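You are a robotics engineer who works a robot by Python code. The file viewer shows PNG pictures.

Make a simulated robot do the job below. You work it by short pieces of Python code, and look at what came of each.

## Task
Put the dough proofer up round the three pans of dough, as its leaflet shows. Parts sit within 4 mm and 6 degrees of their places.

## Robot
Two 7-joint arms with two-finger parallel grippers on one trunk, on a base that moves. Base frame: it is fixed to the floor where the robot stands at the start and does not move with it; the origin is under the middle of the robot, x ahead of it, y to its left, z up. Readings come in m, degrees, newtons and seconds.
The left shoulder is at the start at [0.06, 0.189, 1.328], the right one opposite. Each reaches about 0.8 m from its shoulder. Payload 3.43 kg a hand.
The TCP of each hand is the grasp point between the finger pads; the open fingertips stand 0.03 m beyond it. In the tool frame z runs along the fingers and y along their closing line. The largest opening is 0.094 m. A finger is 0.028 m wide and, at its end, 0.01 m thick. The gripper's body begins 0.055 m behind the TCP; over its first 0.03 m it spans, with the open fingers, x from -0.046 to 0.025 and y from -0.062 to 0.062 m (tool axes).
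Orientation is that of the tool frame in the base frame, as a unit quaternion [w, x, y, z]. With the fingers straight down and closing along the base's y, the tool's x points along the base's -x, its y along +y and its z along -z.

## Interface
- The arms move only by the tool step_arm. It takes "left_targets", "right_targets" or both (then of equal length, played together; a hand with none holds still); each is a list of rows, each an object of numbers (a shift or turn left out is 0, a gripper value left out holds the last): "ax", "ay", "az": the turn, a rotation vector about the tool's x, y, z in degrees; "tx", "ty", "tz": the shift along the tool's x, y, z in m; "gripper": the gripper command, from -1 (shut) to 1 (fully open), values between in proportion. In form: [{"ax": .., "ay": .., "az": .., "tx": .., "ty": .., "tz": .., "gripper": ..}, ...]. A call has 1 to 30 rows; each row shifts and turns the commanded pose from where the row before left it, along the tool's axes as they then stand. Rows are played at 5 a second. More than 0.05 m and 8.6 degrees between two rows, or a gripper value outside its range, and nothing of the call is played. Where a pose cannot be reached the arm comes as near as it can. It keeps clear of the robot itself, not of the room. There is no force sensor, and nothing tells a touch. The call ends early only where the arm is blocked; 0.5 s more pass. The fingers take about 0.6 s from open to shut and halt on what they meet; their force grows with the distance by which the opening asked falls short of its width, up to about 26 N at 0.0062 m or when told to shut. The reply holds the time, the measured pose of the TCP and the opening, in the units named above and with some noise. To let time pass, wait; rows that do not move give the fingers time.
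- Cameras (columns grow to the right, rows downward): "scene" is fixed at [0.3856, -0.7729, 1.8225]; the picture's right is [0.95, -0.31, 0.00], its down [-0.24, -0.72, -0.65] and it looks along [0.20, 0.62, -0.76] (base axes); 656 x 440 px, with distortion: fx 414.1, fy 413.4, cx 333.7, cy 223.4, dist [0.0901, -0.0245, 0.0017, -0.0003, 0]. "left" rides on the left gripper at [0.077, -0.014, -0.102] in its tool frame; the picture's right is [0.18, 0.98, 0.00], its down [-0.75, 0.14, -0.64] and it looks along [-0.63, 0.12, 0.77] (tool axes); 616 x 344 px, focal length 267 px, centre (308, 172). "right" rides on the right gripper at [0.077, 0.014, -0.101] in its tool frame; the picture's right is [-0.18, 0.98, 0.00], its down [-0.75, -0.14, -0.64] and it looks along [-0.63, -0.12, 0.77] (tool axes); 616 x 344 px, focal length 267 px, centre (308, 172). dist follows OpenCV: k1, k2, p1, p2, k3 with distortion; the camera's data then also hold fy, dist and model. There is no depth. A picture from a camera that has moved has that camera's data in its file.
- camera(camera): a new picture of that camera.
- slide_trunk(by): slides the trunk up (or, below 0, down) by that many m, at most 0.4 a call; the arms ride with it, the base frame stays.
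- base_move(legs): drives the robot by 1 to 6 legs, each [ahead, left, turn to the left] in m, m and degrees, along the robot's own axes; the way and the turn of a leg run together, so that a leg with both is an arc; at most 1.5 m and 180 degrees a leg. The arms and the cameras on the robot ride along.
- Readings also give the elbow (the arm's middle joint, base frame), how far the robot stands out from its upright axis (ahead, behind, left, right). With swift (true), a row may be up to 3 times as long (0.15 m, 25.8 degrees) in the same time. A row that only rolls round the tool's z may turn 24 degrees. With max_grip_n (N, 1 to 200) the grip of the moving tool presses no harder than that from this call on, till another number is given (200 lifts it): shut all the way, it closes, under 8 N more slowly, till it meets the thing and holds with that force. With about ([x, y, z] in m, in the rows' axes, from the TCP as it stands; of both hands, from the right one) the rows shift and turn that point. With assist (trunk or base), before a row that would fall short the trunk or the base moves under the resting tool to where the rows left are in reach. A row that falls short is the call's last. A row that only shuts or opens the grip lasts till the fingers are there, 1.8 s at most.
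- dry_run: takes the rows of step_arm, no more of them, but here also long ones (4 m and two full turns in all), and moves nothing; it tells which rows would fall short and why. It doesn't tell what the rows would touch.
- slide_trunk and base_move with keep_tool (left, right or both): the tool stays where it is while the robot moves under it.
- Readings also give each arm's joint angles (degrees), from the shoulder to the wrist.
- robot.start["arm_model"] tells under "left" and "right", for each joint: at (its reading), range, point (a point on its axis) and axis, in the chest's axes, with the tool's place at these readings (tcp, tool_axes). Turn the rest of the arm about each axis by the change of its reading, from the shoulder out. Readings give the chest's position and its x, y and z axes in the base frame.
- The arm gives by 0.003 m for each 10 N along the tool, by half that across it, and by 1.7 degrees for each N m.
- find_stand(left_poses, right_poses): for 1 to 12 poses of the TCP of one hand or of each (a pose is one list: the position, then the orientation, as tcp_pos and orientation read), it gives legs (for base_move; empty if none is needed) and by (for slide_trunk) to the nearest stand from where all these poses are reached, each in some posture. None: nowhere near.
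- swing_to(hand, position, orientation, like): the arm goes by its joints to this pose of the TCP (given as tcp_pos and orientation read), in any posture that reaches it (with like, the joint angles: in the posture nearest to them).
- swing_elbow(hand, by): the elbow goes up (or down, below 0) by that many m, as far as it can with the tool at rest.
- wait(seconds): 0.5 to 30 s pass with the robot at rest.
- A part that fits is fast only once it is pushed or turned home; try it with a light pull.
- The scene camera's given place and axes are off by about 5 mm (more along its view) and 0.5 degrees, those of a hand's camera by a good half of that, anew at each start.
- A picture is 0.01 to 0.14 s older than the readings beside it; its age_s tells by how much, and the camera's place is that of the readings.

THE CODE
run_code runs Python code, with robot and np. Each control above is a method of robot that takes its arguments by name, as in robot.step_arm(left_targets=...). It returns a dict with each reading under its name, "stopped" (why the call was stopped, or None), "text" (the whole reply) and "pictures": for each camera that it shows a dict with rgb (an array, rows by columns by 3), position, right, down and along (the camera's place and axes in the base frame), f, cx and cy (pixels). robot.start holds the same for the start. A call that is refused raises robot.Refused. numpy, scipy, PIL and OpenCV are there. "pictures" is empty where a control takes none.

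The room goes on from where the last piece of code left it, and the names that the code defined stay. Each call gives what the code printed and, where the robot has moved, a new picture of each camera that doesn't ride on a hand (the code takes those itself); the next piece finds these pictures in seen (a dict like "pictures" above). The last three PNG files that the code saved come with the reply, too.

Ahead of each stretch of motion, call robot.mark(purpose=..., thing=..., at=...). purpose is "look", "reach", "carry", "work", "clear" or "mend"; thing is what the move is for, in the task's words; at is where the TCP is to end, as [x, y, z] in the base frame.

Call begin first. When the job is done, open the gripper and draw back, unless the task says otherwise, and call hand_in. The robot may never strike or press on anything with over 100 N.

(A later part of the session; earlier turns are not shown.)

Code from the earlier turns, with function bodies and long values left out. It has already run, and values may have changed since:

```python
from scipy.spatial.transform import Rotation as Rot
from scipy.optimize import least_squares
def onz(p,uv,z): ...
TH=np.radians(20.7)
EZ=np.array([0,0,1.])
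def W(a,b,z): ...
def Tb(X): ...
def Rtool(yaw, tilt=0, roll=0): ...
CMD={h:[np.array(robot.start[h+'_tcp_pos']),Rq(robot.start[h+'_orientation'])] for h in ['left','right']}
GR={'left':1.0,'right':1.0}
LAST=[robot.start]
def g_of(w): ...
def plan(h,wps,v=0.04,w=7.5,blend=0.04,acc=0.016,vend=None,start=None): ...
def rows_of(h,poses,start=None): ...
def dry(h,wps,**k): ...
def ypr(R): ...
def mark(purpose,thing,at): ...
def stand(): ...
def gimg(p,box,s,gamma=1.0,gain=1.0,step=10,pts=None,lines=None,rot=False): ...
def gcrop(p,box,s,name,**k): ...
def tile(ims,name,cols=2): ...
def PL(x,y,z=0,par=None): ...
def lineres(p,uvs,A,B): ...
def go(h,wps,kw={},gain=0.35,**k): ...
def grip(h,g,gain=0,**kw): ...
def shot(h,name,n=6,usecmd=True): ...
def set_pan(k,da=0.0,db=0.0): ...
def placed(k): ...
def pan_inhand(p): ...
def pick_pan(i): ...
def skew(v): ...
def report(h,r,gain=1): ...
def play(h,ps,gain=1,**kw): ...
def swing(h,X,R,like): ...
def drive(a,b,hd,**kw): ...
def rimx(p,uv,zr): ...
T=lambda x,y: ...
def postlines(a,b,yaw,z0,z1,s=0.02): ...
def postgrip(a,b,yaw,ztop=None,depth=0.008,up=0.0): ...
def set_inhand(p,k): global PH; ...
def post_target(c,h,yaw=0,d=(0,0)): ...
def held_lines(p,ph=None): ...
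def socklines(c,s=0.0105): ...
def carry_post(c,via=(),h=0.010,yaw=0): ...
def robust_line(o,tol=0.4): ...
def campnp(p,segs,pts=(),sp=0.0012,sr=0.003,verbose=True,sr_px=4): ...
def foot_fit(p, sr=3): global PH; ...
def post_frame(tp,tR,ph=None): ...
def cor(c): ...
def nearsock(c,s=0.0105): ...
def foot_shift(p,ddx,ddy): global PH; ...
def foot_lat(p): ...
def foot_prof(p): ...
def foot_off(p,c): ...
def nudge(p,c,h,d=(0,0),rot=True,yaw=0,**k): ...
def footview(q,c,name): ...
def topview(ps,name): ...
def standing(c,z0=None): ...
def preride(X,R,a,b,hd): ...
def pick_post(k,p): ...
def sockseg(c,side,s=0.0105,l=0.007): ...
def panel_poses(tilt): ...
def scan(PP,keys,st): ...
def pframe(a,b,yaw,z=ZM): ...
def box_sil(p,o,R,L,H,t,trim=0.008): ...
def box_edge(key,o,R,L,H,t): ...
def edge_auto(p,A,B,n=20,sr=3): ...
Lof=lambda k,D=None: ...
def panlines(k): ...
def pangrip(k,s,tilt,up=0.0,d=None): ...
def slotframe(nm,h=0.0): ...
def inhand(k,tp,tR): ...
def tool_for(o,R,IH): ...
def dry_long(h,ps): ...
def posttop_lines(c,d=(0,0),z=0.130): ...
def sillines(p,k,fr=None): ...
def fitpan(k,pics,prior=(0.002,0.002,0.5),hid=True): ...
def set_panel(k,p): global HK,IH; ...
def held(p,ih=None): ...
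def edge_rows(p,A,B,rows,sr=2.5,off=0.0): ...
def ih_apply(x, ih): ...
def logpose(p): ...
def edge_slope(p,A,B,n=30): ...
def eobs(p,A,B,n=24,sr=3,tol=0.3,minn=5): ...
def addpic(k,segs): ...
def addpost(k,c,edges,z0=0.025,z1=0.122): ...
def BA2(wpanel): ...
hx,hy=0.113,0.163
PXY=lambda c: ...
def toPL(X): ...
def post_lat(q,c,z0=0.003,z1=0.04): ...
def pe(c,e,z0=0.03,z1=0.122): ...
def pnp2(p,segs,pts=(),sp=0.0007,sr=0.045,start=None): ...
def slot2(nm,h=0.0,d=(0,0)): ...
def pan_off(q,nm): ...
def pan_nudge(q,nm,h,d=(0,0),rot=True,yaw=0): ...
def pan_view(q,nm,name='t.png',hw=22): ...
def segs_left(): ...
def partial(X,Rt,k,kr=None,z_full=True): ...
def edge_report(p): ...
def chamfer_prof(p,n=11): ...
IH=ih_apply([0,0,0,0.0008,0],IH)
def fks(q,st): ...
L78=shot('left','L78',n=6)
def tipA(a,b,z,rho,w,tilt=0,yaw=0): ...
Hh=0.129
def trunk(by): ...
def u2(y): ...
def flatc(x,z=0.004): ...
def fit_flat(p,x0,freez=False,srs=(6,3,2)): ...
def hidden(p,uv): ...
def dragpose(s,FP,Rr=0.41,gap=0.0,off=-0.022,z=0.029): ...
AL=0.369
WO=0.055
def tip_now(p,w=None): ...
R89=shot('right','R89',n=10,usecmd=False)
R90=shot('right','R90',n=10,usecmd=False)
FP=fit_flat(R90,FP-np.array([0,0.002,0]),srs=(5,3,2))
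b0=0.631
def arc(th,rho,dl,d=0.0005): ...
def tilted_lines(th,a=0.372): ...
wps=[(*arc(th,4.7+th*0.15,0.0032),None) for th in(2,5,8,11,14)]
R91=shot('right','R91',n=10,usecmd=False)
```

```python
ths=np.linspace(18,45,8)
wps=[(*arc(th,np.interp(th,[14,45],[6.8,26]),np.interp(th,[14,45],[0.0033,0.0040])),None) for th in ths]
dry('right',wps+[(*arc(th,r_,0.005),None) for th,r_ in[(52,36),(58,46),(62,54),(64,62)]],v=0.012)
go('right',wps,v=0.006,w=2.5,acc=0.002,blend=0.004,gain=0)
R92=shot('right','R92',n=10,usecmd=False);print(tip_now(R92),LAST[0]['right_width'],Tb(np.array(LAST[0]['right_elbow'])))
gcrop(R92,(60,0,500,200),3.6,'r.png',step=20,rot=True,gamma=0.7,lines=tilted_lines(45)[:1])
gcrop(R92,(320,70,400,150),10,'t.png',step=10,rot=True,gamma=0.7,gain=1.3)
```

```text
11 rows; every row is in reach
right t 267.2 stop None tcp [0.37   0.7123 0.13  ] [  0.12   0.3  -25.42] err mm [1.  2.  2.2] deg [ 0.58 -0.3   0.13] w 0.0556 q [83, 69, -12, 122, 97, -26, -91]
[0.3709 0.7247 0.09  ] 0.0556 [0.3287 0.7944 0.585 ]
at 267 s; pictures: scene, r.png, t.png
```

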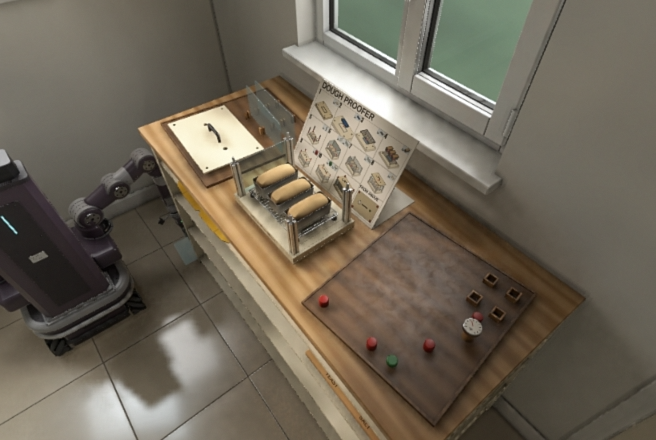

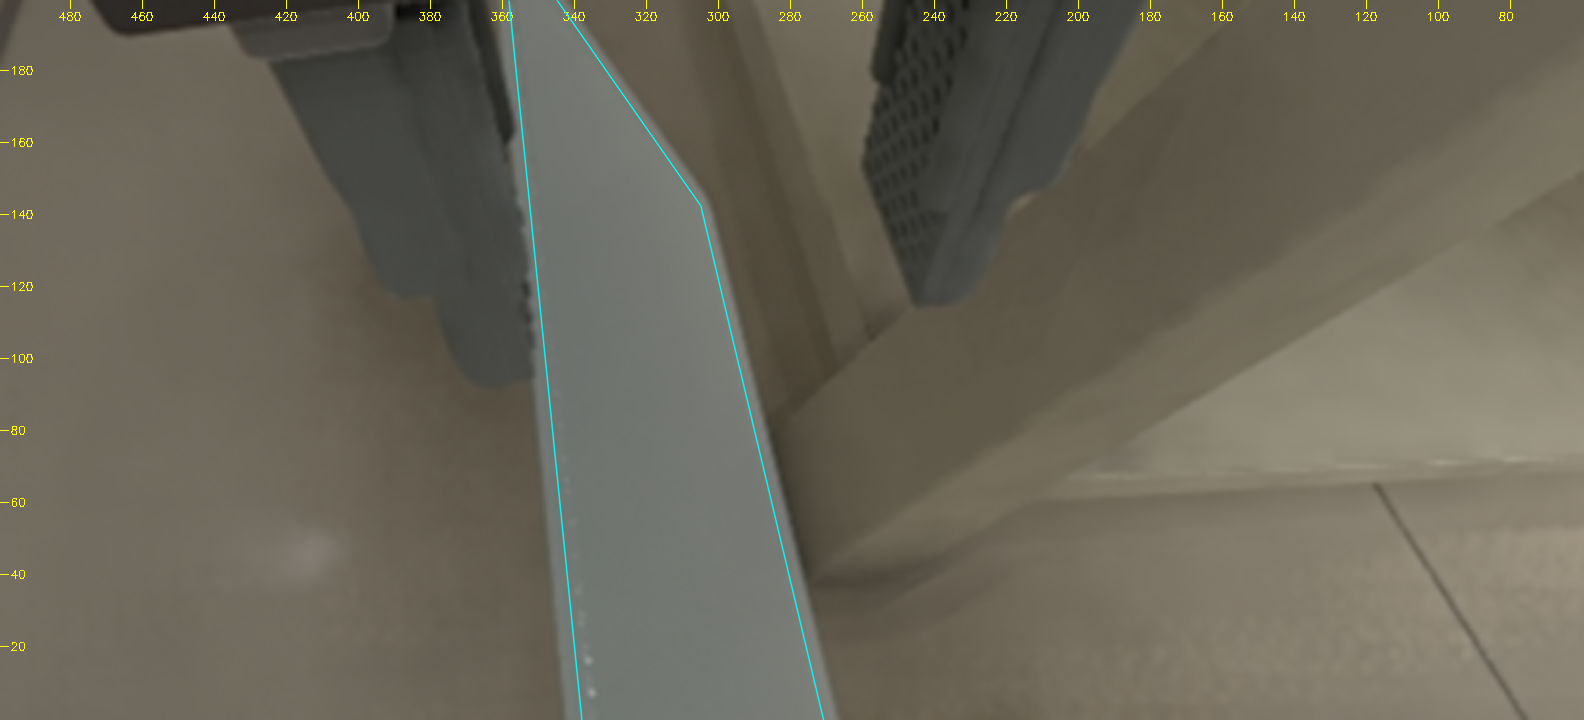

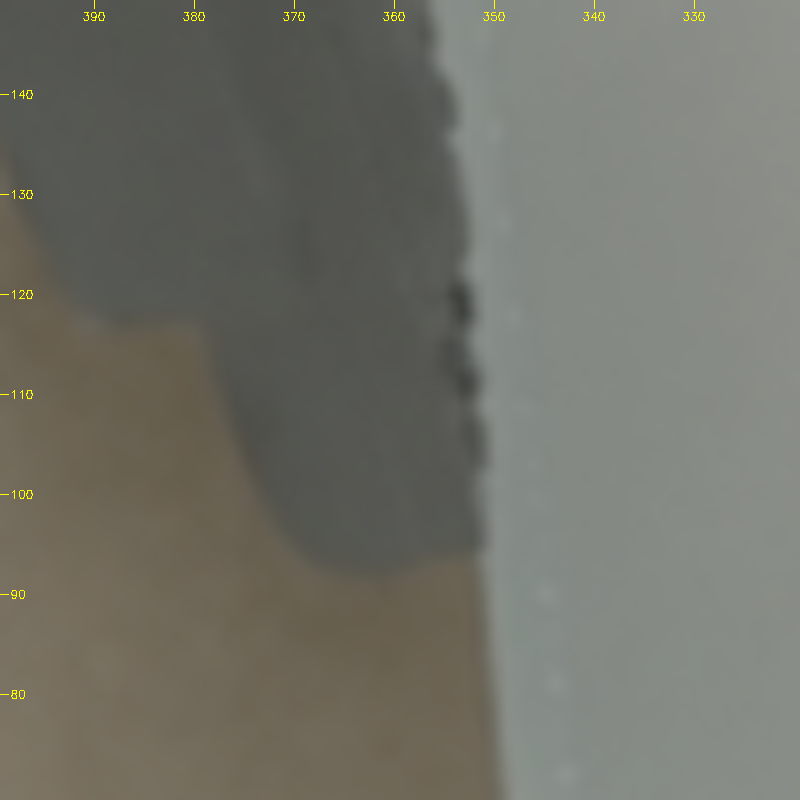

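```python
wps=[(*arc(th,r_,dl,d=0.0),None) for th,r_,dl in[(48,30,0.0042),(52,35,0.0045),(56,40,0.0048),(60,45,0.005)]]
go('right',wps,v=0.005,w=2.2,acc=0.002,blend=0.004,gain=0)
R93=shot('right','R93',n=10,usecmd=False);print(tip_now(R93),Tb(arc(60,45,0.005,0)[0]+arc(60,45,0.005,0)[1]@np.array([0,WO/2,0.03])),LAST[0]['right_width'],Tb(np.array(LAST[0]['right_elbow'])))
gcrop(R93,(100,0,540,200),3.6,'r.png',step=20,rot=True,gamma=0.7,lines=tilted_lines(60)[:1])
gcrop(R93,(320,70,400,150),10,'t.png',step=10,rot=True,gamma=0.7,gain=1.3)
```

```text
right t 269.5 stop None tcp [0.3698 0.7008 0.1512] [  0.11  -0.06 -44.28] err mm [0.8 2.6 3.2] deg [0.72 0.06 0.11] w 0.0545 q [76, 72, -11, 118, 105, -45, -92]
[0.3705 0.6995 0.1106] [0.369  0.6965 0.1074] 0.0545 [0.3285 0.8316 0.5692]
at 270 s; pictures: scene, r.png, t.png
```

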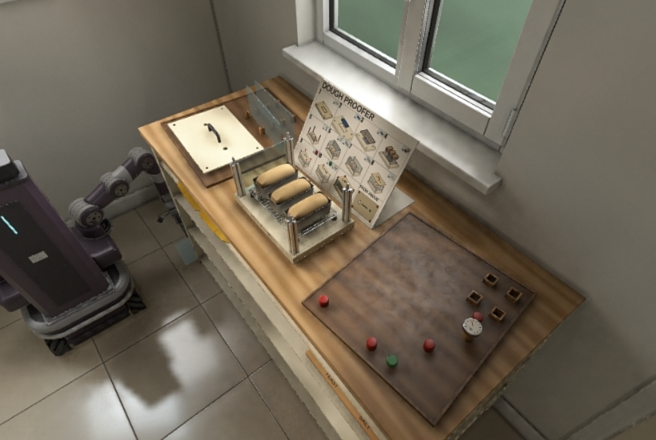

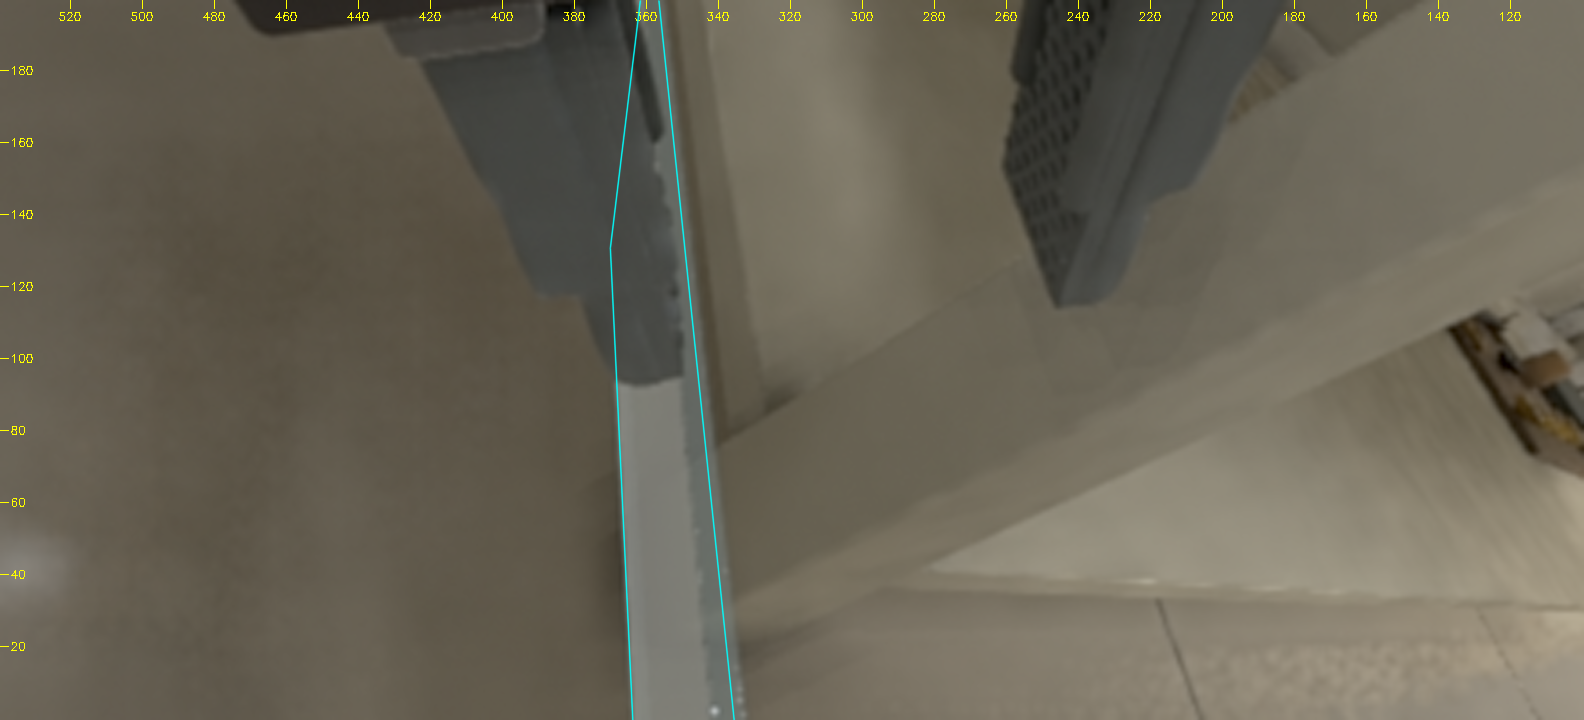

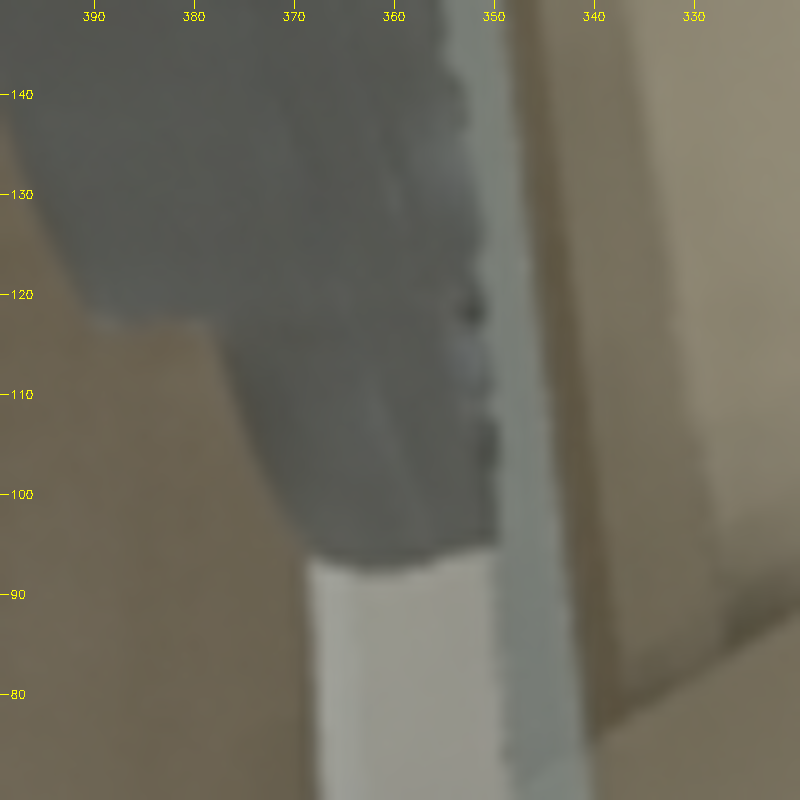

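```python
wps=[(*arc(th,r_,dl,d=0.0),None) for th,r_,dl in[(63,49,0.005),(66,53,0.005),(68,57,0.005),(70,61,0.005)]]
dry('right',wps,v=0.004,w=2.0)
go('right',wps,v=0.004,w=2.0,acc=0.002,blend=0.004,gain=0)
R94=shot('right','R94',n=10,usecmd=False);print(tip_now(R94),Tb(arc(70,61,0.005,0)[0]+arc(70,61,0.005,0)[1]@np.array([0,WO/2,0.03])),LAST[0]['right_width'],Tb(np.array(LAST[0]['right_elbow'])))
gcrop(R94,(100,0,540,200),3.6,'r.png',step=20,rot=True,gamma=0.7,lines=tilted_lines(70)[:1])
gcrop(R94,(320,70,400,150),10,'t.png',step=10,rot=True,gamma=0.7,gain=1.3)
```

```text
9 rows; every row is in reach
right t 271.8 stop None tcp [0.369  0.6903 0.154 ] [  0.17  -0.16 -60.93] err mm [ 0.   0.2 -1.1] deg [0.07 0.16 0.17] w 0.0549 q [72, 79, -10, 110, 108, -61, -91]
[0.3685 0.6776 0.1149] [0.369  0.6772 0.1165] 0.0549 [0.3332 0.8545 0.5237]
at 272 s; pictures: scene, r.png, t.png
```

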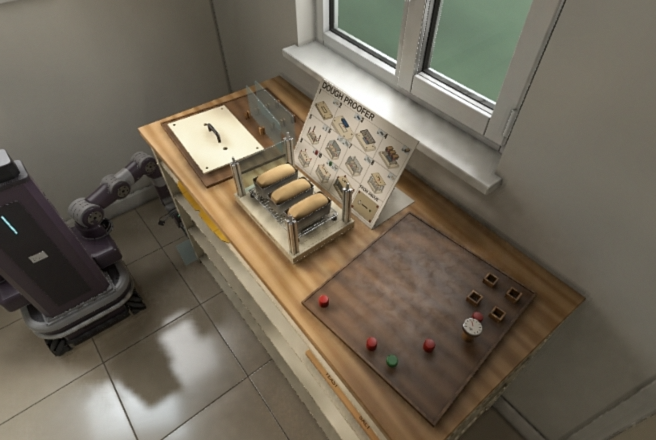

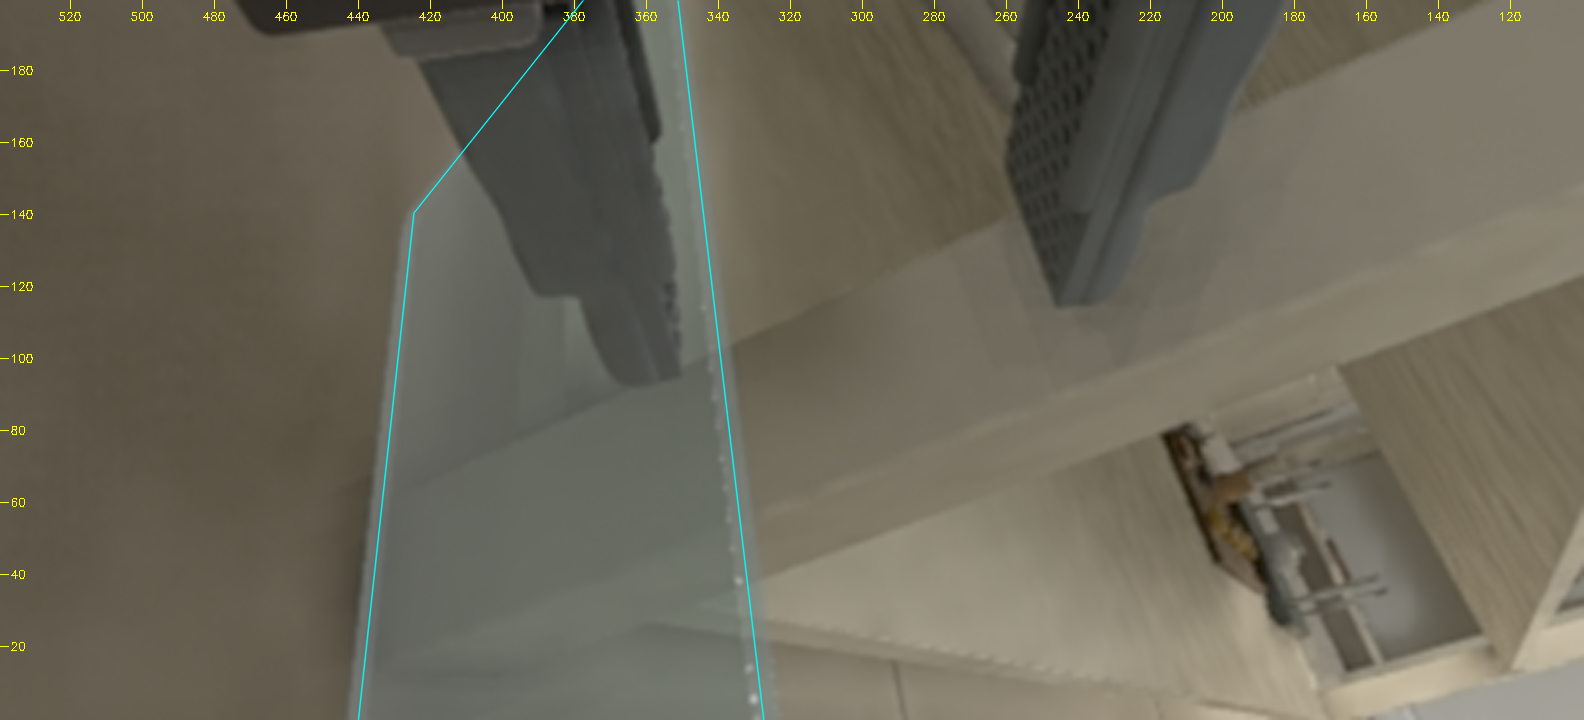

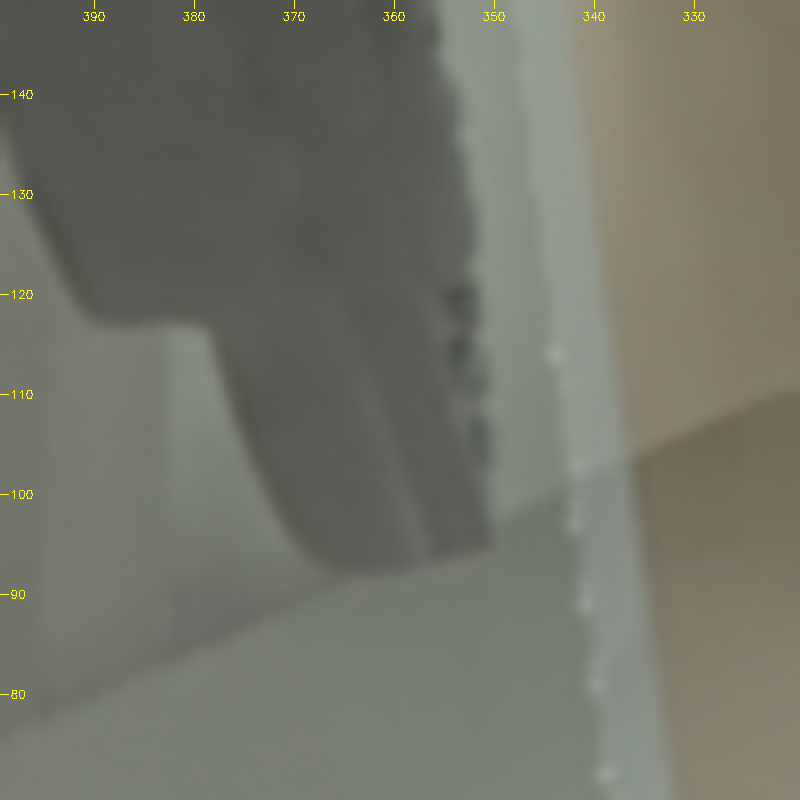

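```python
sv=(CMD['right'],GR['right'])
CMD['right']=[W(0.6076,0.5696,0.9959),Rtool(-4.1,15)];GR['right']=-1
ps=plan('right',[(CMD['right'][0]+EZ*0.03,None,None,0.015),(CMD['right'][0]+W(-0.005,-0.01,0.15),None),(W(0.5727,0.3806,1.2024),Rtool(-0.1,14.9))],blend=[0.01,0.07],v=0.04,acc=0.012)
for (p_,R_,g_),r_ in zip(ps,rows_of('right',ps)): print(Tb(p_).round(3),repr(g_),r_)
CMD['right'],GR['right']=sv
```

```text
[0.608 0.57  1.005] -1.0 {'tx': -0.0023253222390060848, 'ty': 0.0, 'tz': -0.00867822073994053, 'ax': 6.275651349433804e-17, 'ay': -1.4799910440013853e-15, 'az': -6.977618706254622e-16, 'gripper': -1.0}
[0.608 0.57  1.02 ] -1.0 {'tx': -0.0038645636787111763, 'ty': -3.3809524791510406e-05, 'tz': -0.01447676337627727, 'ax': -4.972068852152183e-16, 'ay': -1.4258036576447323e-15, 'az': -2.934351824135635e-15, 'gripper': -1.0}
[0.607 0.569 1.037] -1.0 {'tx': -0.004056856819529184, 'ty': -0.0009184364233463282, 'tz': -0.016607724609660448, 'ax': 3.779768490480357e-16, 'ay': 4.6624572494819686e-15, 'az': 3.2171745317094743e-15, 'gripper': -1.0}
[0.606 0.566 1.065] -1.0 {'tx': -0.0062862357592510035, 'ty': -0.0024116153175241994, 'tz': -0.027313439277229255, 'ax': 1.1923003616718266e-16, 'ay': -3.2366535918372357e-15, 'az': -2.828227075738389e-16, 'gripper': -1.0}
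[0.604 0.562 1.103] -1.0 {'tx': -0.008468524009663957, 'ty': -0.004542909152372974, 'tz': -0.0372726941970863, 'ax': -0.007362249930032541, 'ay': 0.0007131727400775854, 'az': -0.0275725145537507, 'gripper': -1.0}
[0.6   0.544 1.138] -1.0 {'tx': -0.006663514596390267, 'ty': -0.017878465054195644, 'tz': -0.034644780093772795, 'ax': -0.08715787699665156, 'ay': 0.008442883975354459, 'az': -0.32641676862410585, 'gripper': -1.0}
[0.595 0.512 1.161] -1.0 {'tx': -0.0022422883067598452, 'ty': -0.0326000204537789, 'tz': -0.022373616401918917, 'ax': -0.1802558386053796, 'ay': 0.017461177161130992, 'az': -0.6750798710420123, 'gripper': -1.0}
[0.588 0.474 1.173] -1.0 {'tx': 0.0009772171792359553, 'ty': -0.037790366843044876, 'tz': -0.012919499600377802, 'ax': -0.2160491790849588, 'ay': 0.02092843716301452, 'az': -0.809130251113294, 'gripper': -1.0}
[0.582 0.437 1.185] -1.0 {'tx': 0.001602952848344149, 'ty': -0.03767952360809122, 'tz': -0.012668108435567735, 'ax': -0.21599040925501112, 'ay': 0.020922744196719068, 'az': -0.8089101510070856, 'gripper': -1.0}
[0.577 0.407 1.194] -1.0 {'tx': 0.0017169925763426423, 'ty': -0.030185147562221695, 'tz': -0.01028189400356216, 'ax': -0.17337289072321851, 'ay': 0.016794433862872483, 'az': -0.6493024005055437, 'gripper': -1.0}
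[0.574 0.388 1.2  ] -1.0 {'tx': 0.001288675295508374, 'ty': -0.018833562860727224, 'tz': -0.00648313608956498, 'ax': -0.10836242455590184, 'ay': 0.010496944273312998, 'az': -0.4058303584559489, 'gripper': -1.0}
[0.573 0.381 1.202] -1.0 {'tx': 0.0005693853701022758, 'ty': -0.007526117025835928, 'tz': -0.002607897649445028, 'ax': -0.04335333121396124, 'ay': 0.004199587667775228, 'az': -0.16236345780307793, 'gripper': -1.0}
at 272 s; pictures: none, as the robot has not moved
```

```python
def Rrt(rho,tau): return Rot.from_euler('z',TH).as_matrix()@Rot.from_euler('x',-rho,degrees=True).as_matrix()@Rot.from_euler('y',-tau,degrees=True).as_matrix()@np.diag([-1.,1,-1])
def lean(th,r,rho,w,tau=0,a=0.372):
    t=np.radians(th);R=Rrt(rho,tau);return W(a,b0+0.004*np.sin(t)+r*np.cos(t),r*np.sin(t))-R@np.array([0,w/2,0.030]),R,g_of(w)
thf=66;t=np.radians(thf);TAU=22;dg=0.0065+0.014*np.tan(np.radians(TAU))
Rg=Rrt(90-thf,TAU);Xtop=W(0.374,b0+0.002*np.sin(t)+Hh*np.cos(t),Hh*np.sin(t)+0.002*np.cos(t));Xg=Xtop-Rg[:,2]*dg
wps=[lean(67,0.110,59,0.052),lean(65,0.110,48,0.038),lean(64,0.110,36,0.024),lean(63.5,0.110,26,0.016,6),(Xg,Rg,g_of(0.016))]
for w_ in wps: print(Tb(w_[0]).round(4),ypr(w_[1]))
dry('right',wps,v=0.006,w=2.6,acc=0.002,blend=0.004)
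```

```text
[0.372 0.69  0.139] [  0.  -0. -59.]
[0.372  0.6907 0.1339] [  0.  -0. -48.]
[0.372  0.6907 0.1302] [  0.  -0. -36.]
[0.3689 0.6896 0.1288] [  2.64   5.39 -26.12]
[0.3694 0.6899 0.129 ] [  9.33  20.01 -25.65]
23 rows; every row is in reach
at 272 s; pictures: scene
```

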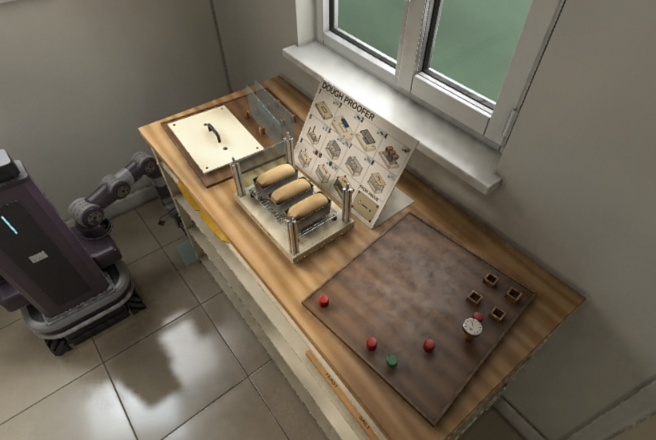

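```python
def quant(ps,g0,step=0.004):
    out=[];g=g0;gf_=ps[-1][2];st=step/0.047
    for p_,R_,gd in ps:
        if abs(gd-g)>=st: g=gd if abs(gd-gf_)>=st*0.8 else gf_
        out.append((p_,R_,g))
    out[-1]=(out[-1][0],out[-1][1],gf_);return out
ps=quant(plan('right',wps,v=0.006,w=2.6,acc=0.002,blend=0.004),GR['right'])
print([round((g+1)*47,1) for _,_,g in ps])
play('right',ps,gain=0.3)
R95=shot('right','R95',n=10)
gcrop(R95,(150,0,450,200),5,'r.png',step=20,rot=True,gamma=0.7,lines=tilted_lines(63.3)[:1])
```

```text
[55.0, 55.0, 55.0, 48.2, 48.2, 41.6, 41.6, 35.3, 35.3, 29.2, 29.2, 23.5, 23.5, 23.5, 16.0, 16.0, 16.0, 16.0, 16.0, 16.0, 16.0, 16.0, 16.0]
right t 276.6 stop None tcp [0.3695 0.6902 0.1281] [  9.14  19.93 -25.69] err mm [ 0.   0.3 -0.8] deg [-0.05  0.07 -0.2 ] w 0.0163 q [89, 64, 3, 129, 34, -44, -34]
at 277 s; pictures: scene, r.png
```

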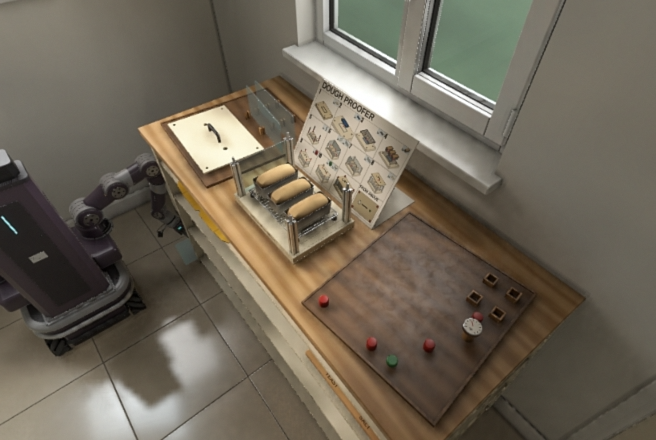

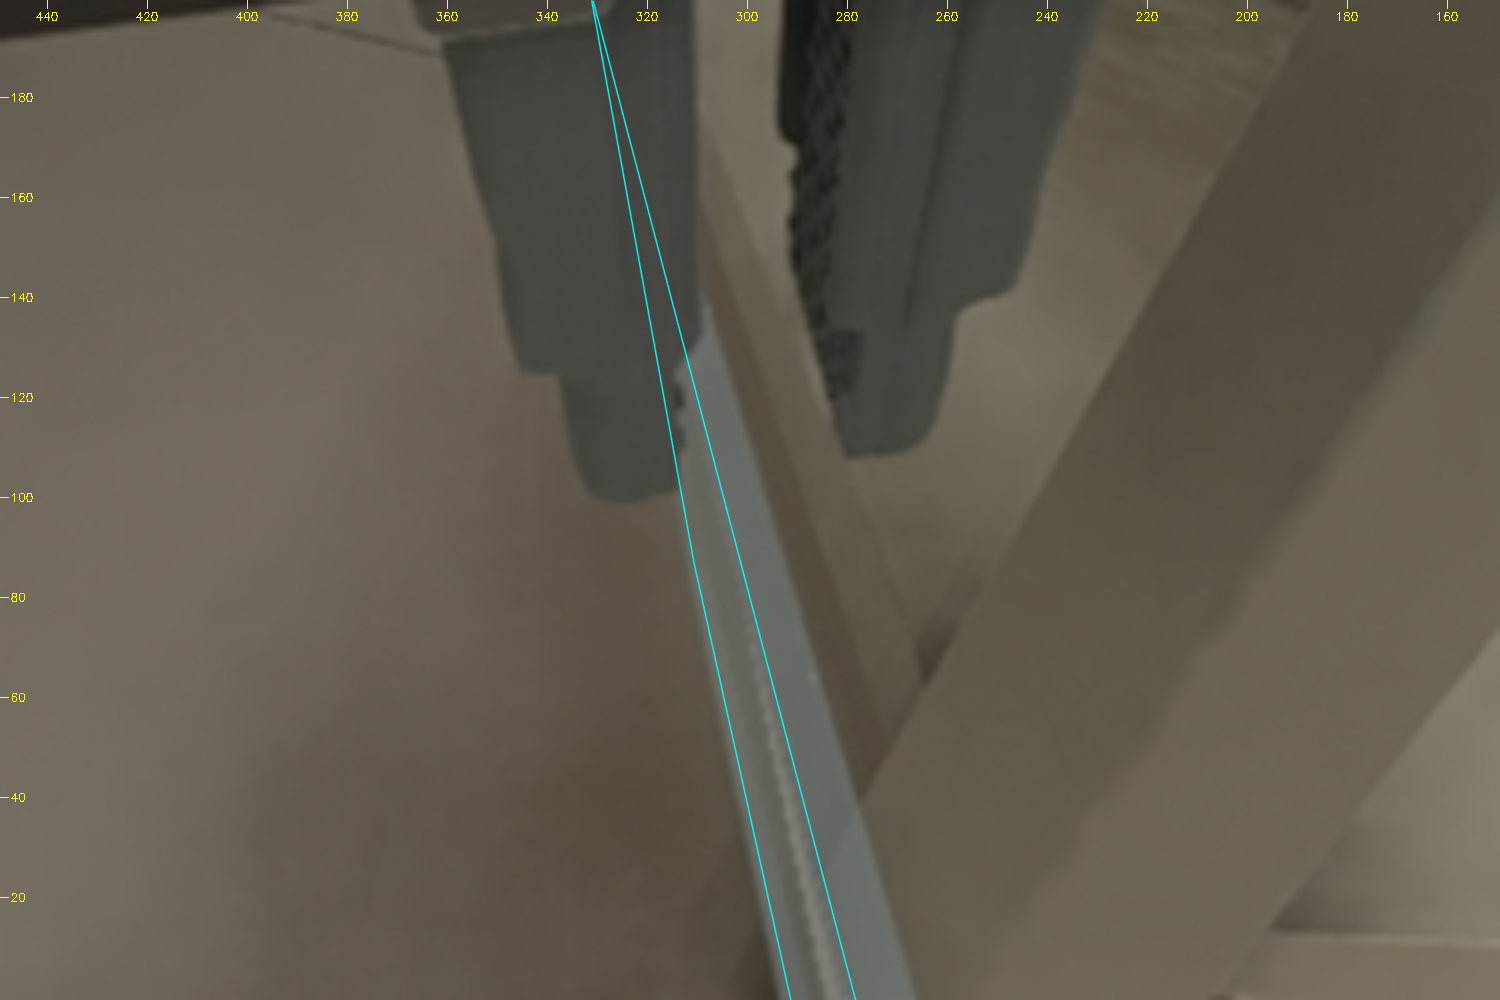

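```python
grip('right',-1)
R96=shot('right','R96',n=10)
t=np.radians(thf);HK='P4'
o=W(0.372,b0+0.002*np.sin(t),0.002*np.cos(t));Rp=Rot.from_euler('z',TH).as_matrix()@Rot.from_euler('x',-(90-thf),degrees=True).as_matrix()
def set_ih(o,Rp,p):
    global IH
    o=p['tR'].T@(o-p['tp']);R=p['tR'].T@Rp;x=R[:,0].copy();x[1]=0;x/=np.linalg.norm(x);y=np.array([0,np.sign(R[1,1]),0.]);o[1]=0;IH=(o,np.c_[x,y,np.cross(x,y)]);print(IH)
set_ih(o,Rp,R96);edge_report(R96);chamfer_prof(R96)
go('right',[(CMD['right'][0]+W(0,0.008,0.014),None)],v=0.005,acc=0.003,gain=0.3)
R97=shot('right','R97',n=10);edge_report(R97);chamfer_prof(R97)
tile([gimg(p,(235,0,335,140),7,step=10,gamma=0.7,gain=1.2) for p in(R96,R97)]+[gimg(R97,(235,0,335,140),7,step=10,gamma=0.7,gain=1.2,lines=sillines(R97,HK,held(R97)))],'t.png',cols=3)
```

```text
right t 277.2 stop None tcp [0.3698 0.6903 0.1284] [  9.37  20.14 -25.53] err mm [ 0.3  0.2 -0.2] deg [ 0.13 -0.1   0.1 ] w 0.0035 q [89, 64, 3, 129, 33, -44, -34]
(array([0.0503, 0.    , 0.1306]), array([[-0.9268,  0.    , -0.3756],
       [ 0.    ,  1.    ,  0.    ],
       [ 0.3756,  0.    , -0.9268]]))
(0, 0, 1) 0.5(30) 0.4(13) 0.3(13) 0.4(14) 0.3(14) 0.4(14) 0.3(14) 0.4(16) 0.3(16) 0.2(15) 0.3(15) 0.2(14) 0.2(13)
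(0, 1, 1) -1.1(6) -1.0(7) 1.0(6) 0.9(10) 0.7(12) 0.7(12) 0.5(13) 0.4(13) 0.3(14) 0.2(11) 0.5(15) 0.3(15) 0.4(17)
(0, 0, 0) 0.6(4) 0.5(4) 0.4(5) 0.5(5) 0.4(5) 0.3(5) 0.4(5) 0.3(5) 0.4(5) 0.4(4) 0.4(5) 0.3(4) 0.3(5)
(0, 1, 0) 0.5(44) 0.5(44) 0.4(41) 0.5(40) 0.5(39) 0.4(39) 0.3(36) 0.5(35) 0.4(36) 0.3(35) 0.3(33) 0.4(33) 0.3(34)
(2, 1, 1) 0.1(34) 0.3(30) 0.3(31) 0.2(28) 0.5(29) 0.3(30)
model marks [83.93 89.66] [(75, 96.7), (76, 96.4), (77, 96.1), (78, 96.1), (79, 96.7), (80, 96.6), (81, 96.1), (82, 96.0), (83, 96.7), (84, 97.0), (85, 95.2), (86, 94.1), (87, 94.1), (88, 94.2), (89, 94.2), (90, 93.5), (91, 92.4), (92, 92.3), (93, 92.2), (94, 92.0), (95, 92.5), (96, 91.7)]
right t 278.4 stop None tcp [0.3692 0.6968 0.1417] [  9.45  20.01 -25.44] err mm [-0.3 -1.2 -0.9] deg [0.19 0.04 0.2 ] w 0.0035 q [87, 61, 3, 131, 34, -43, -34]
(0, 0, 1) -0.2(11) -0.2(13) -0.1(14) -0.1(14) -0.1(14) 0.0(14) 0.2(22) -0.1(21) 0.1(16) 0.1(11) 0.2(10) 0.2(9) 0.3(6)
(0, 1, 1) 0.6(7) 0.3(8) 0.3(9) 0.3(10) 0.4(10) 0.4(13) 0.4(12) 0.3(14) 0.2(13) 0.2(13) 0.3(12) 0.5(14) 0.4(13)
(0, 0, 0) 0.8(5) 0.9(6) 0.8(4) 0.7(5) 0.8(5) 0.8(5) 0.7(4) 0.8(5) 0.7(5) 0.8(5) 0.8(4) 0.6(5) 0.8(4)
(0, 1, 0) 0.9(41) 0.8(41) 0.8(39) 0.8(38) 0.7(37) 0.8(35) 0.8(35) 0.8(35) 0.7(34) 0.8(32) 0.8(34) 0.8(33) 0.7(32)
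(2, 1, 1) 0.5(30) 0.6(32) 0.7(27) 0.8(28) 0.7(30) 0.7(26)
model marks [83.93 89.66] [(75, 96.2), (76, 96.0), (77, 96.3), (78, 96.6), (79, 96.2), (80, 95.8), (81, 96.2), (82, 96.7), (83, 96.6), (84, 95.7), (85, 94.6), (86, 94.5), (87, 94.9), (88, 94.5), (89, 94.5), (90, 92.9), (91, 92.4), (92, 92.1), (93, 92.5), (94, 93.0), (95, 93.2), (96, 92.9)]
at 278 s; pictures: scene
```

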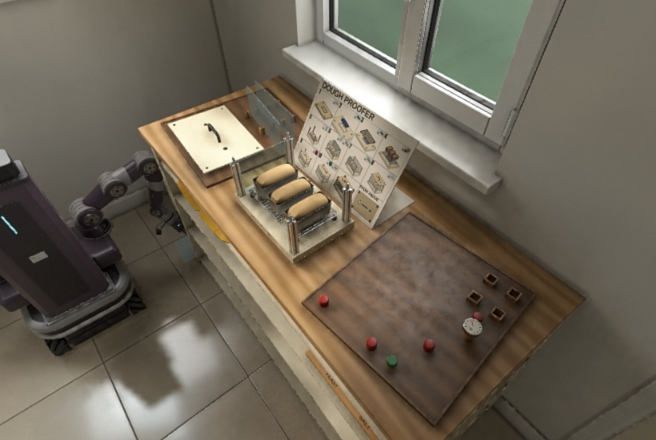

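```python
print([Tb(onz(L78,uv,0)).round(2).tolist() for uv in[(354,88),(462,0)]],[Tb(onz(L78,uv,0.9)).round(2).tolist() for uv in[(615,178),(400,226)]])
bs=Tb(np.array(LAST[0]['chest position']))[1]+0.058
Xs,Rs=tool_for(*slot2('right',0.18),IH);print(Tb(Xs),bs)
wps=[(W(0.385,bs,0.20),Rs),(W(Tb(Xs)[0],bs,Xs[2]-0.865),Rs)]
dry('right',wps,v=0.02,w=4,acc=0.006,blend=0.02)
go('right',wps,v=0.02,w=4,acc=0.006,blend=0.02)
R98=shot('right','R98',n=10);edge_report(R98);chamfer_prof(R98)
gcrop(R98,(0,0,616,344),2.5,'r.png',step=50,rot=True,gamma=0.7)
```

```text
[[-0.89, 1.19, 0.0], [-0.91, 0.5, 0.0]] [[-0.82, 0.24, 0.9], [-0.92, 0.9, 0.9]]
[ 0.539  -0.235   1.2023] 0.7615000203585487
19 rows; every row is in reach
right t 283.3 stop None tcp [0.5383 0.7642 0.3378] [ 0.47 22.1  -0.13] err mm [-0.7  2.7  0.5] deg [-0.12 -0.04  0.23] w 0.0035 q [90, 44, -14, 107, 0, 20, 0]
(0, 0, 1) -0.3(19) -0.3(20) -0.3(20) -0.3(19) -0.2(18) -0.2(21) -0.0(20) 0.0(19) 0.0(19) 0.0(19) 0.0(19) 0.1(18) 0.1(16)
(0, 1, 1) -0.1(12) -0.0(12) 0.2(10) 0.1(13) 0.1(13) 0.1(14) -0.0(14) 0.0(14) 0.2(15) 0.4(14) 0.4(14) 0.3(13) 0.1(14)
(0, 0, 0) 0.8(4) 0.8(5) 0.9(5) 0.8(4) 0.9(4) 0.9(4) 0.8(4) 0.9(4) 0.9(4) 0.7(4) 1.0(4) 0.8(4) 0.8(4)
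(0, 1, 0) 0.8(32) 0.7(32) 0.7(31) 0.9(37) 0.7(32) 0.8(31) 0.8(32) 0.8(34) 0.8(33) 0.8(33) 0.8(34) 0.7(34) 0.8(32)
(2, 1, 1) 0.6(32) 0.7(34) 0.8(30) 0.9(32) 0.7(32) 0.8(30)
model marks [83.93 89.66] [(75, 107.8), (76, 107.9), (77, 108.3), (78, 108.2), (79, 108.0), (80, 107.7), (81, 107.9), (82, 107.9), (83, 107.8), (84, 107.1), (85, 106.3), (86, 106.5), (87, 106.5), (88, 106.7), (89, 106.5), (90, 104.3), (91, 103.7), (92, 103.3), (93, 103.5), (94, 104.0), (95, 103.8), (96, 103.6)]
at 283 s; pictures: scene, r.png
```

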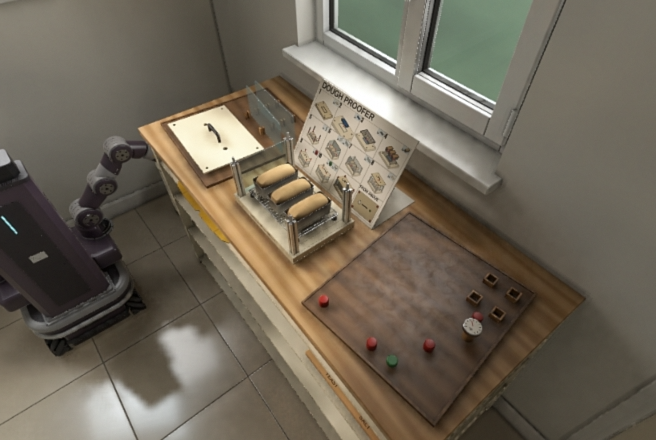

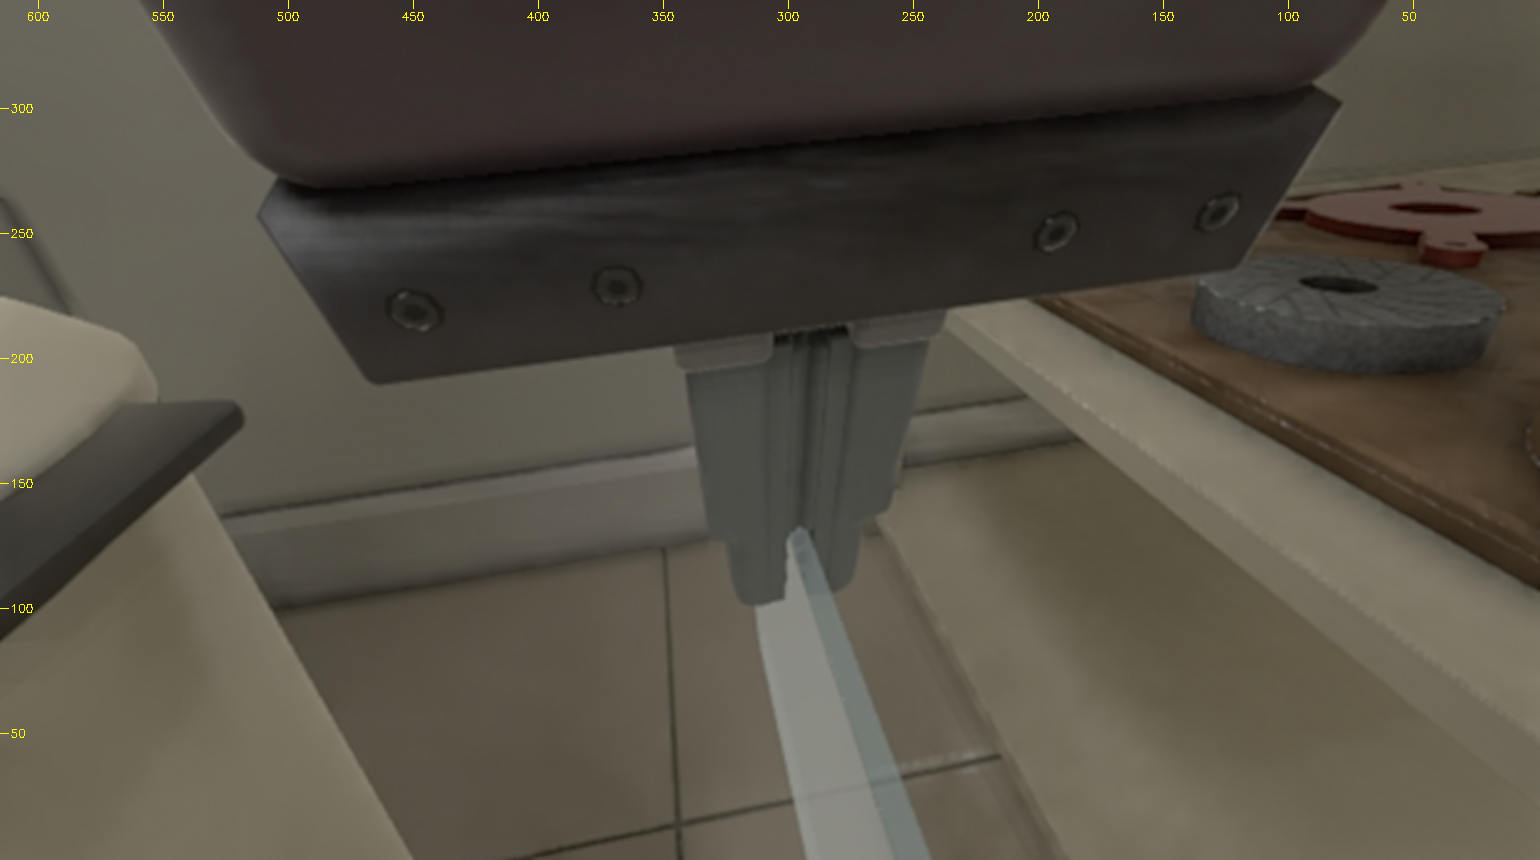

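```python
def holding(lo=0.0025,hi=0.005):
    w=LAST[0]['right_width'];assert lo<w<hi,f'grip reads {w}'
mark('carry','side panel',tool_for(*slot2('right',0.0),IH)[0])
for by in(0.29,0.29,0.285):
    trunk(by);holding()
R99=shot('right','R99',n=10);edge_report(R99);chamfer_prof(R99)
print(stand(),LAST[0]['stands out'])
```

```text
trunk None 0.2912 chest [-0.1579  0.7041  0.7616] [-0.333, 0.657]
left t 287.3 stop None tcp [-0.5168  0.9736  0.5544] [109.57   9.99  -0.05] err mm [ 0.9  0.1 -1.1] deg [-0.   -0.04 -0.09] w 0.0198 q [43, -7, 54, 115, 24, 10, -46]
right t 287.3 stop None tcp [0.538  0.7636 0.6258] [ 0.52 22.13 -0.13] err mm [-0.6  0.8 -1.7] deg [-0.11 -0.07  0.22] w 0.0035 q [90, 44, -14, 107, 0, 20, 0]
trunk None 0.2901 chest [-0.1571  0.7044  1.0517] [-0.623, 0.367]
left t 291.3 stop None tcp [-0.5159  0.973   0.8445] [109.61  10.04   0.  ] err mm [ 1.4 -0.5 -0.6] deg [ 0.03  0.02 -0.04] w 0.0198 q [43, -7, 53, 116, 24, 10, -46]
right t 291.3 stop None tcp [0.5402 0.7634 0.917 ] [ 0.53 22.08 -0.2 ] err mm [1.8 0.2 0.2] deg [-0.18 -0.02  0.18] w 0.0035 q [90, 44, -14, 107, 0, 20, 0]
trunk None 0.282 chest [-0.1566  0.7039  1.3337] [-0.908, 0.082]
left t 295.3 stop None tcp [-0.5168  0.9732  1.1291] [109.62  10.    -0.03] err mm [-0.1 -0.2 -0.8] deg [-0.   -0.02 -0.02] w 0.0198 q [43, -7, 54, 115, 24, 10, -46]
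right t 295.3 stop None tcp [0.5399 0.7632 1.2022] [ 0.45 22.13 -0.16] err mm [ 0.8 -0.1  0.3] deg [-0.13 -0.07  0.11] w 0.0035 q [90, 44, -14, 107, 0, 20, 0]
(0, 0, 1) -0.3(29) -0.2(25) -0.1(24) -0.1(25) -0.1(27) -0.2(29) 0.1(24) 0.1(23) -0.0(25) 0.1(22) -0.1(28) -0.1(30) -0.4(23)
(0, 1, 1) 0.4(4) 0.9(2) 0.8(3) -1.0(6) -1.2(7) -1.5(4) -1.0(5) -0.8(7) -1.0(6) 0.4(4) -1.3(6) -0.8(6) -1.1(8)
(0, 0, 0) 0.5(4) 0.7(4) 0.5(4) 0.6(4) 0.7(3) 0.7(3) 0.7(4) 0.5(4) 0.8(4) 0.6(4) 0.8(4) 0.7(4) 0.7(4)
(0, 1, 0) 0.7(33) 0.7(33) 0.7(31) 0.8(32) 0.7(31) 0.7(30) 0.7(29) 0.7(30) 0.7(29) 0.8(28) 0.8(29) 0.7(28) 0.8(27)
(2, 1, 1) 0.5(25) 0.6(26) 0.6(22) 0.8(23) 0.6(22) 0.8(20)
model marks [83.93 89.66] [(75, 120.2), (76, 119.3), (77, 119.6), (78, 120.0), (79, 120.1), (80, 119.5), (81, 119.4), (82, 120.2), (83, 120.3), (84, 119.8), (85, 118.1), (86, 118.0), (87, 118.6), (88, 119.8), (89, 119.6), (90, 117.5), (91, 116.2), (92, 116.3), (93, 116.2), (94, 116.8), (95, 117.7), (96, 117.6)]
[-0.1556  0.7017 89.8   ] [0.305, 0.248, 0.41, 0.722]
at 295 s; pictures: scene
```

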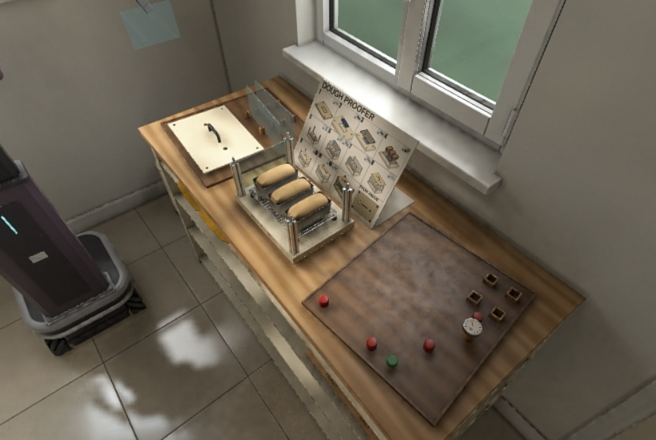

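```python
def fit_ih(p,rows_b=range(3,80,5)):
    global IH
    L=Lof(HK);fr=held(p);OB=[]
    for key,rows,sg in[((0,0,1),range(3,100,6),0.3),((0,0,0),rows_b,0.25),((0,1,0),rows_b,0.08),((2,1,1),range(92,100,2),0.2)]:
        o=edge_rows(p,*box_edge(key,*fr,L,0.129,0.004),rows,sr=2.0)
        if len(o)>3: m=np.median([x[2] for x in o]);OB.append((key,[x[0] for x in o if abs(x[2]-m)<0.35],sg))
    def f(x):
        fr=held(p,ih_apply([*x,0,0],IH));out=[x/np.array([0.0002,0.01,0.002])]
        for key,uv,sg in OB: r_=lineres(p,uv,*box_edge(key,*fr,L,0.129,0.004));out+=[(r_-r_.mean())/(sg*np.sqrt(len(r_)/4)),[r_.mean()/(sg*1.5)]]
        return np.concatenate(out)
    s=least_squares(f,np.zeros(3),x_scale=0.001);IH=ih_apply([*s.x,0,0],IH);print('in-hand lateral mm',round(s.x[0]*1000,2),'roll,yaw',np.degrees(s.x[1:]).round(3),'cost',round(s.cost,1))
fit_ih(R98)
drive(-0.20,-0.296,90);holding()
X,Rt=tool_for(*slot2('right',0.160),IH)
go('right',[(X+EZ*0.018,Rt),(X,Rt)],v=0.012,acc=0.005,blend=0.01);holding()
R100=shot('right','R100',n=10)
def segs_right(): return [(PL(hx,-0.13),PL(hx,-0.0),0.08),(PL(0.085,-hy),PL(0.11,-hy),0.15),pe('BR',(-0.01,0.0026),0.02,0.10),pe('BR',(-0.01,0.01),0.02,0.12)]
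q100=pnp2(R100,segs_right());pan_off(q100,'right');pan_view(q100,'right')
gcrop(q100,(200,0,616,140),4,'r.png',step=50,lines=[[A,B] for A,B,_ in segs_right()]+standing('BL'))
```

```text
in-hand lateral mm 0.05 roll,yaw [0.231 0.112] cost 1.9
drive stop None False stand [-0.185 -0.301 91.5  ] chest [-0.188  -0.3029  1.3347] turn [1.98 2.  ]
left t 300.9 stop None tcp [-0.5568 -0.047   1.1296] [111.59  10.06   0.02] err mm [ 0.4 -0.3  0.1] deg [ 0.05  0.04 -0.04] w 0.0198 q [43, -7, 54, 115, 24, 10, -46]
right t 300.9 stop None tcp [ 0.5057 -0.22    1.202 ] [ 2.54 22.11 -0.22] err mm [ 0.  -0.2  0. ] deg [-0.18 -0.06  0.17] w 0.0035 q [90, 44, -14, 107, 0, 20, 0]
right t 303.1 stop None tcp [ 0.5376 -0.2349  1.184 ] [ 0.63 22.01 -0.32] err mm [-1.4  0.1  1.7] deg [-0.06  0.05  0.43] w 0.0035 q [91, 51, -14, 98, -1, 23, 1]
dev [ 0.7 -1.6  0.3] [ 0.   -0.01 -0.  ] res [(5, -0.01), (16, -0.27), (23, 0.3), (13, -0.06)] []
near [ -0.84  -2.31 162.04] far [ -0.85  -0.98 161.91] turn [-0.06  0.04  0.43]
at 303 s; pictures: scene, t.png, r.png
```

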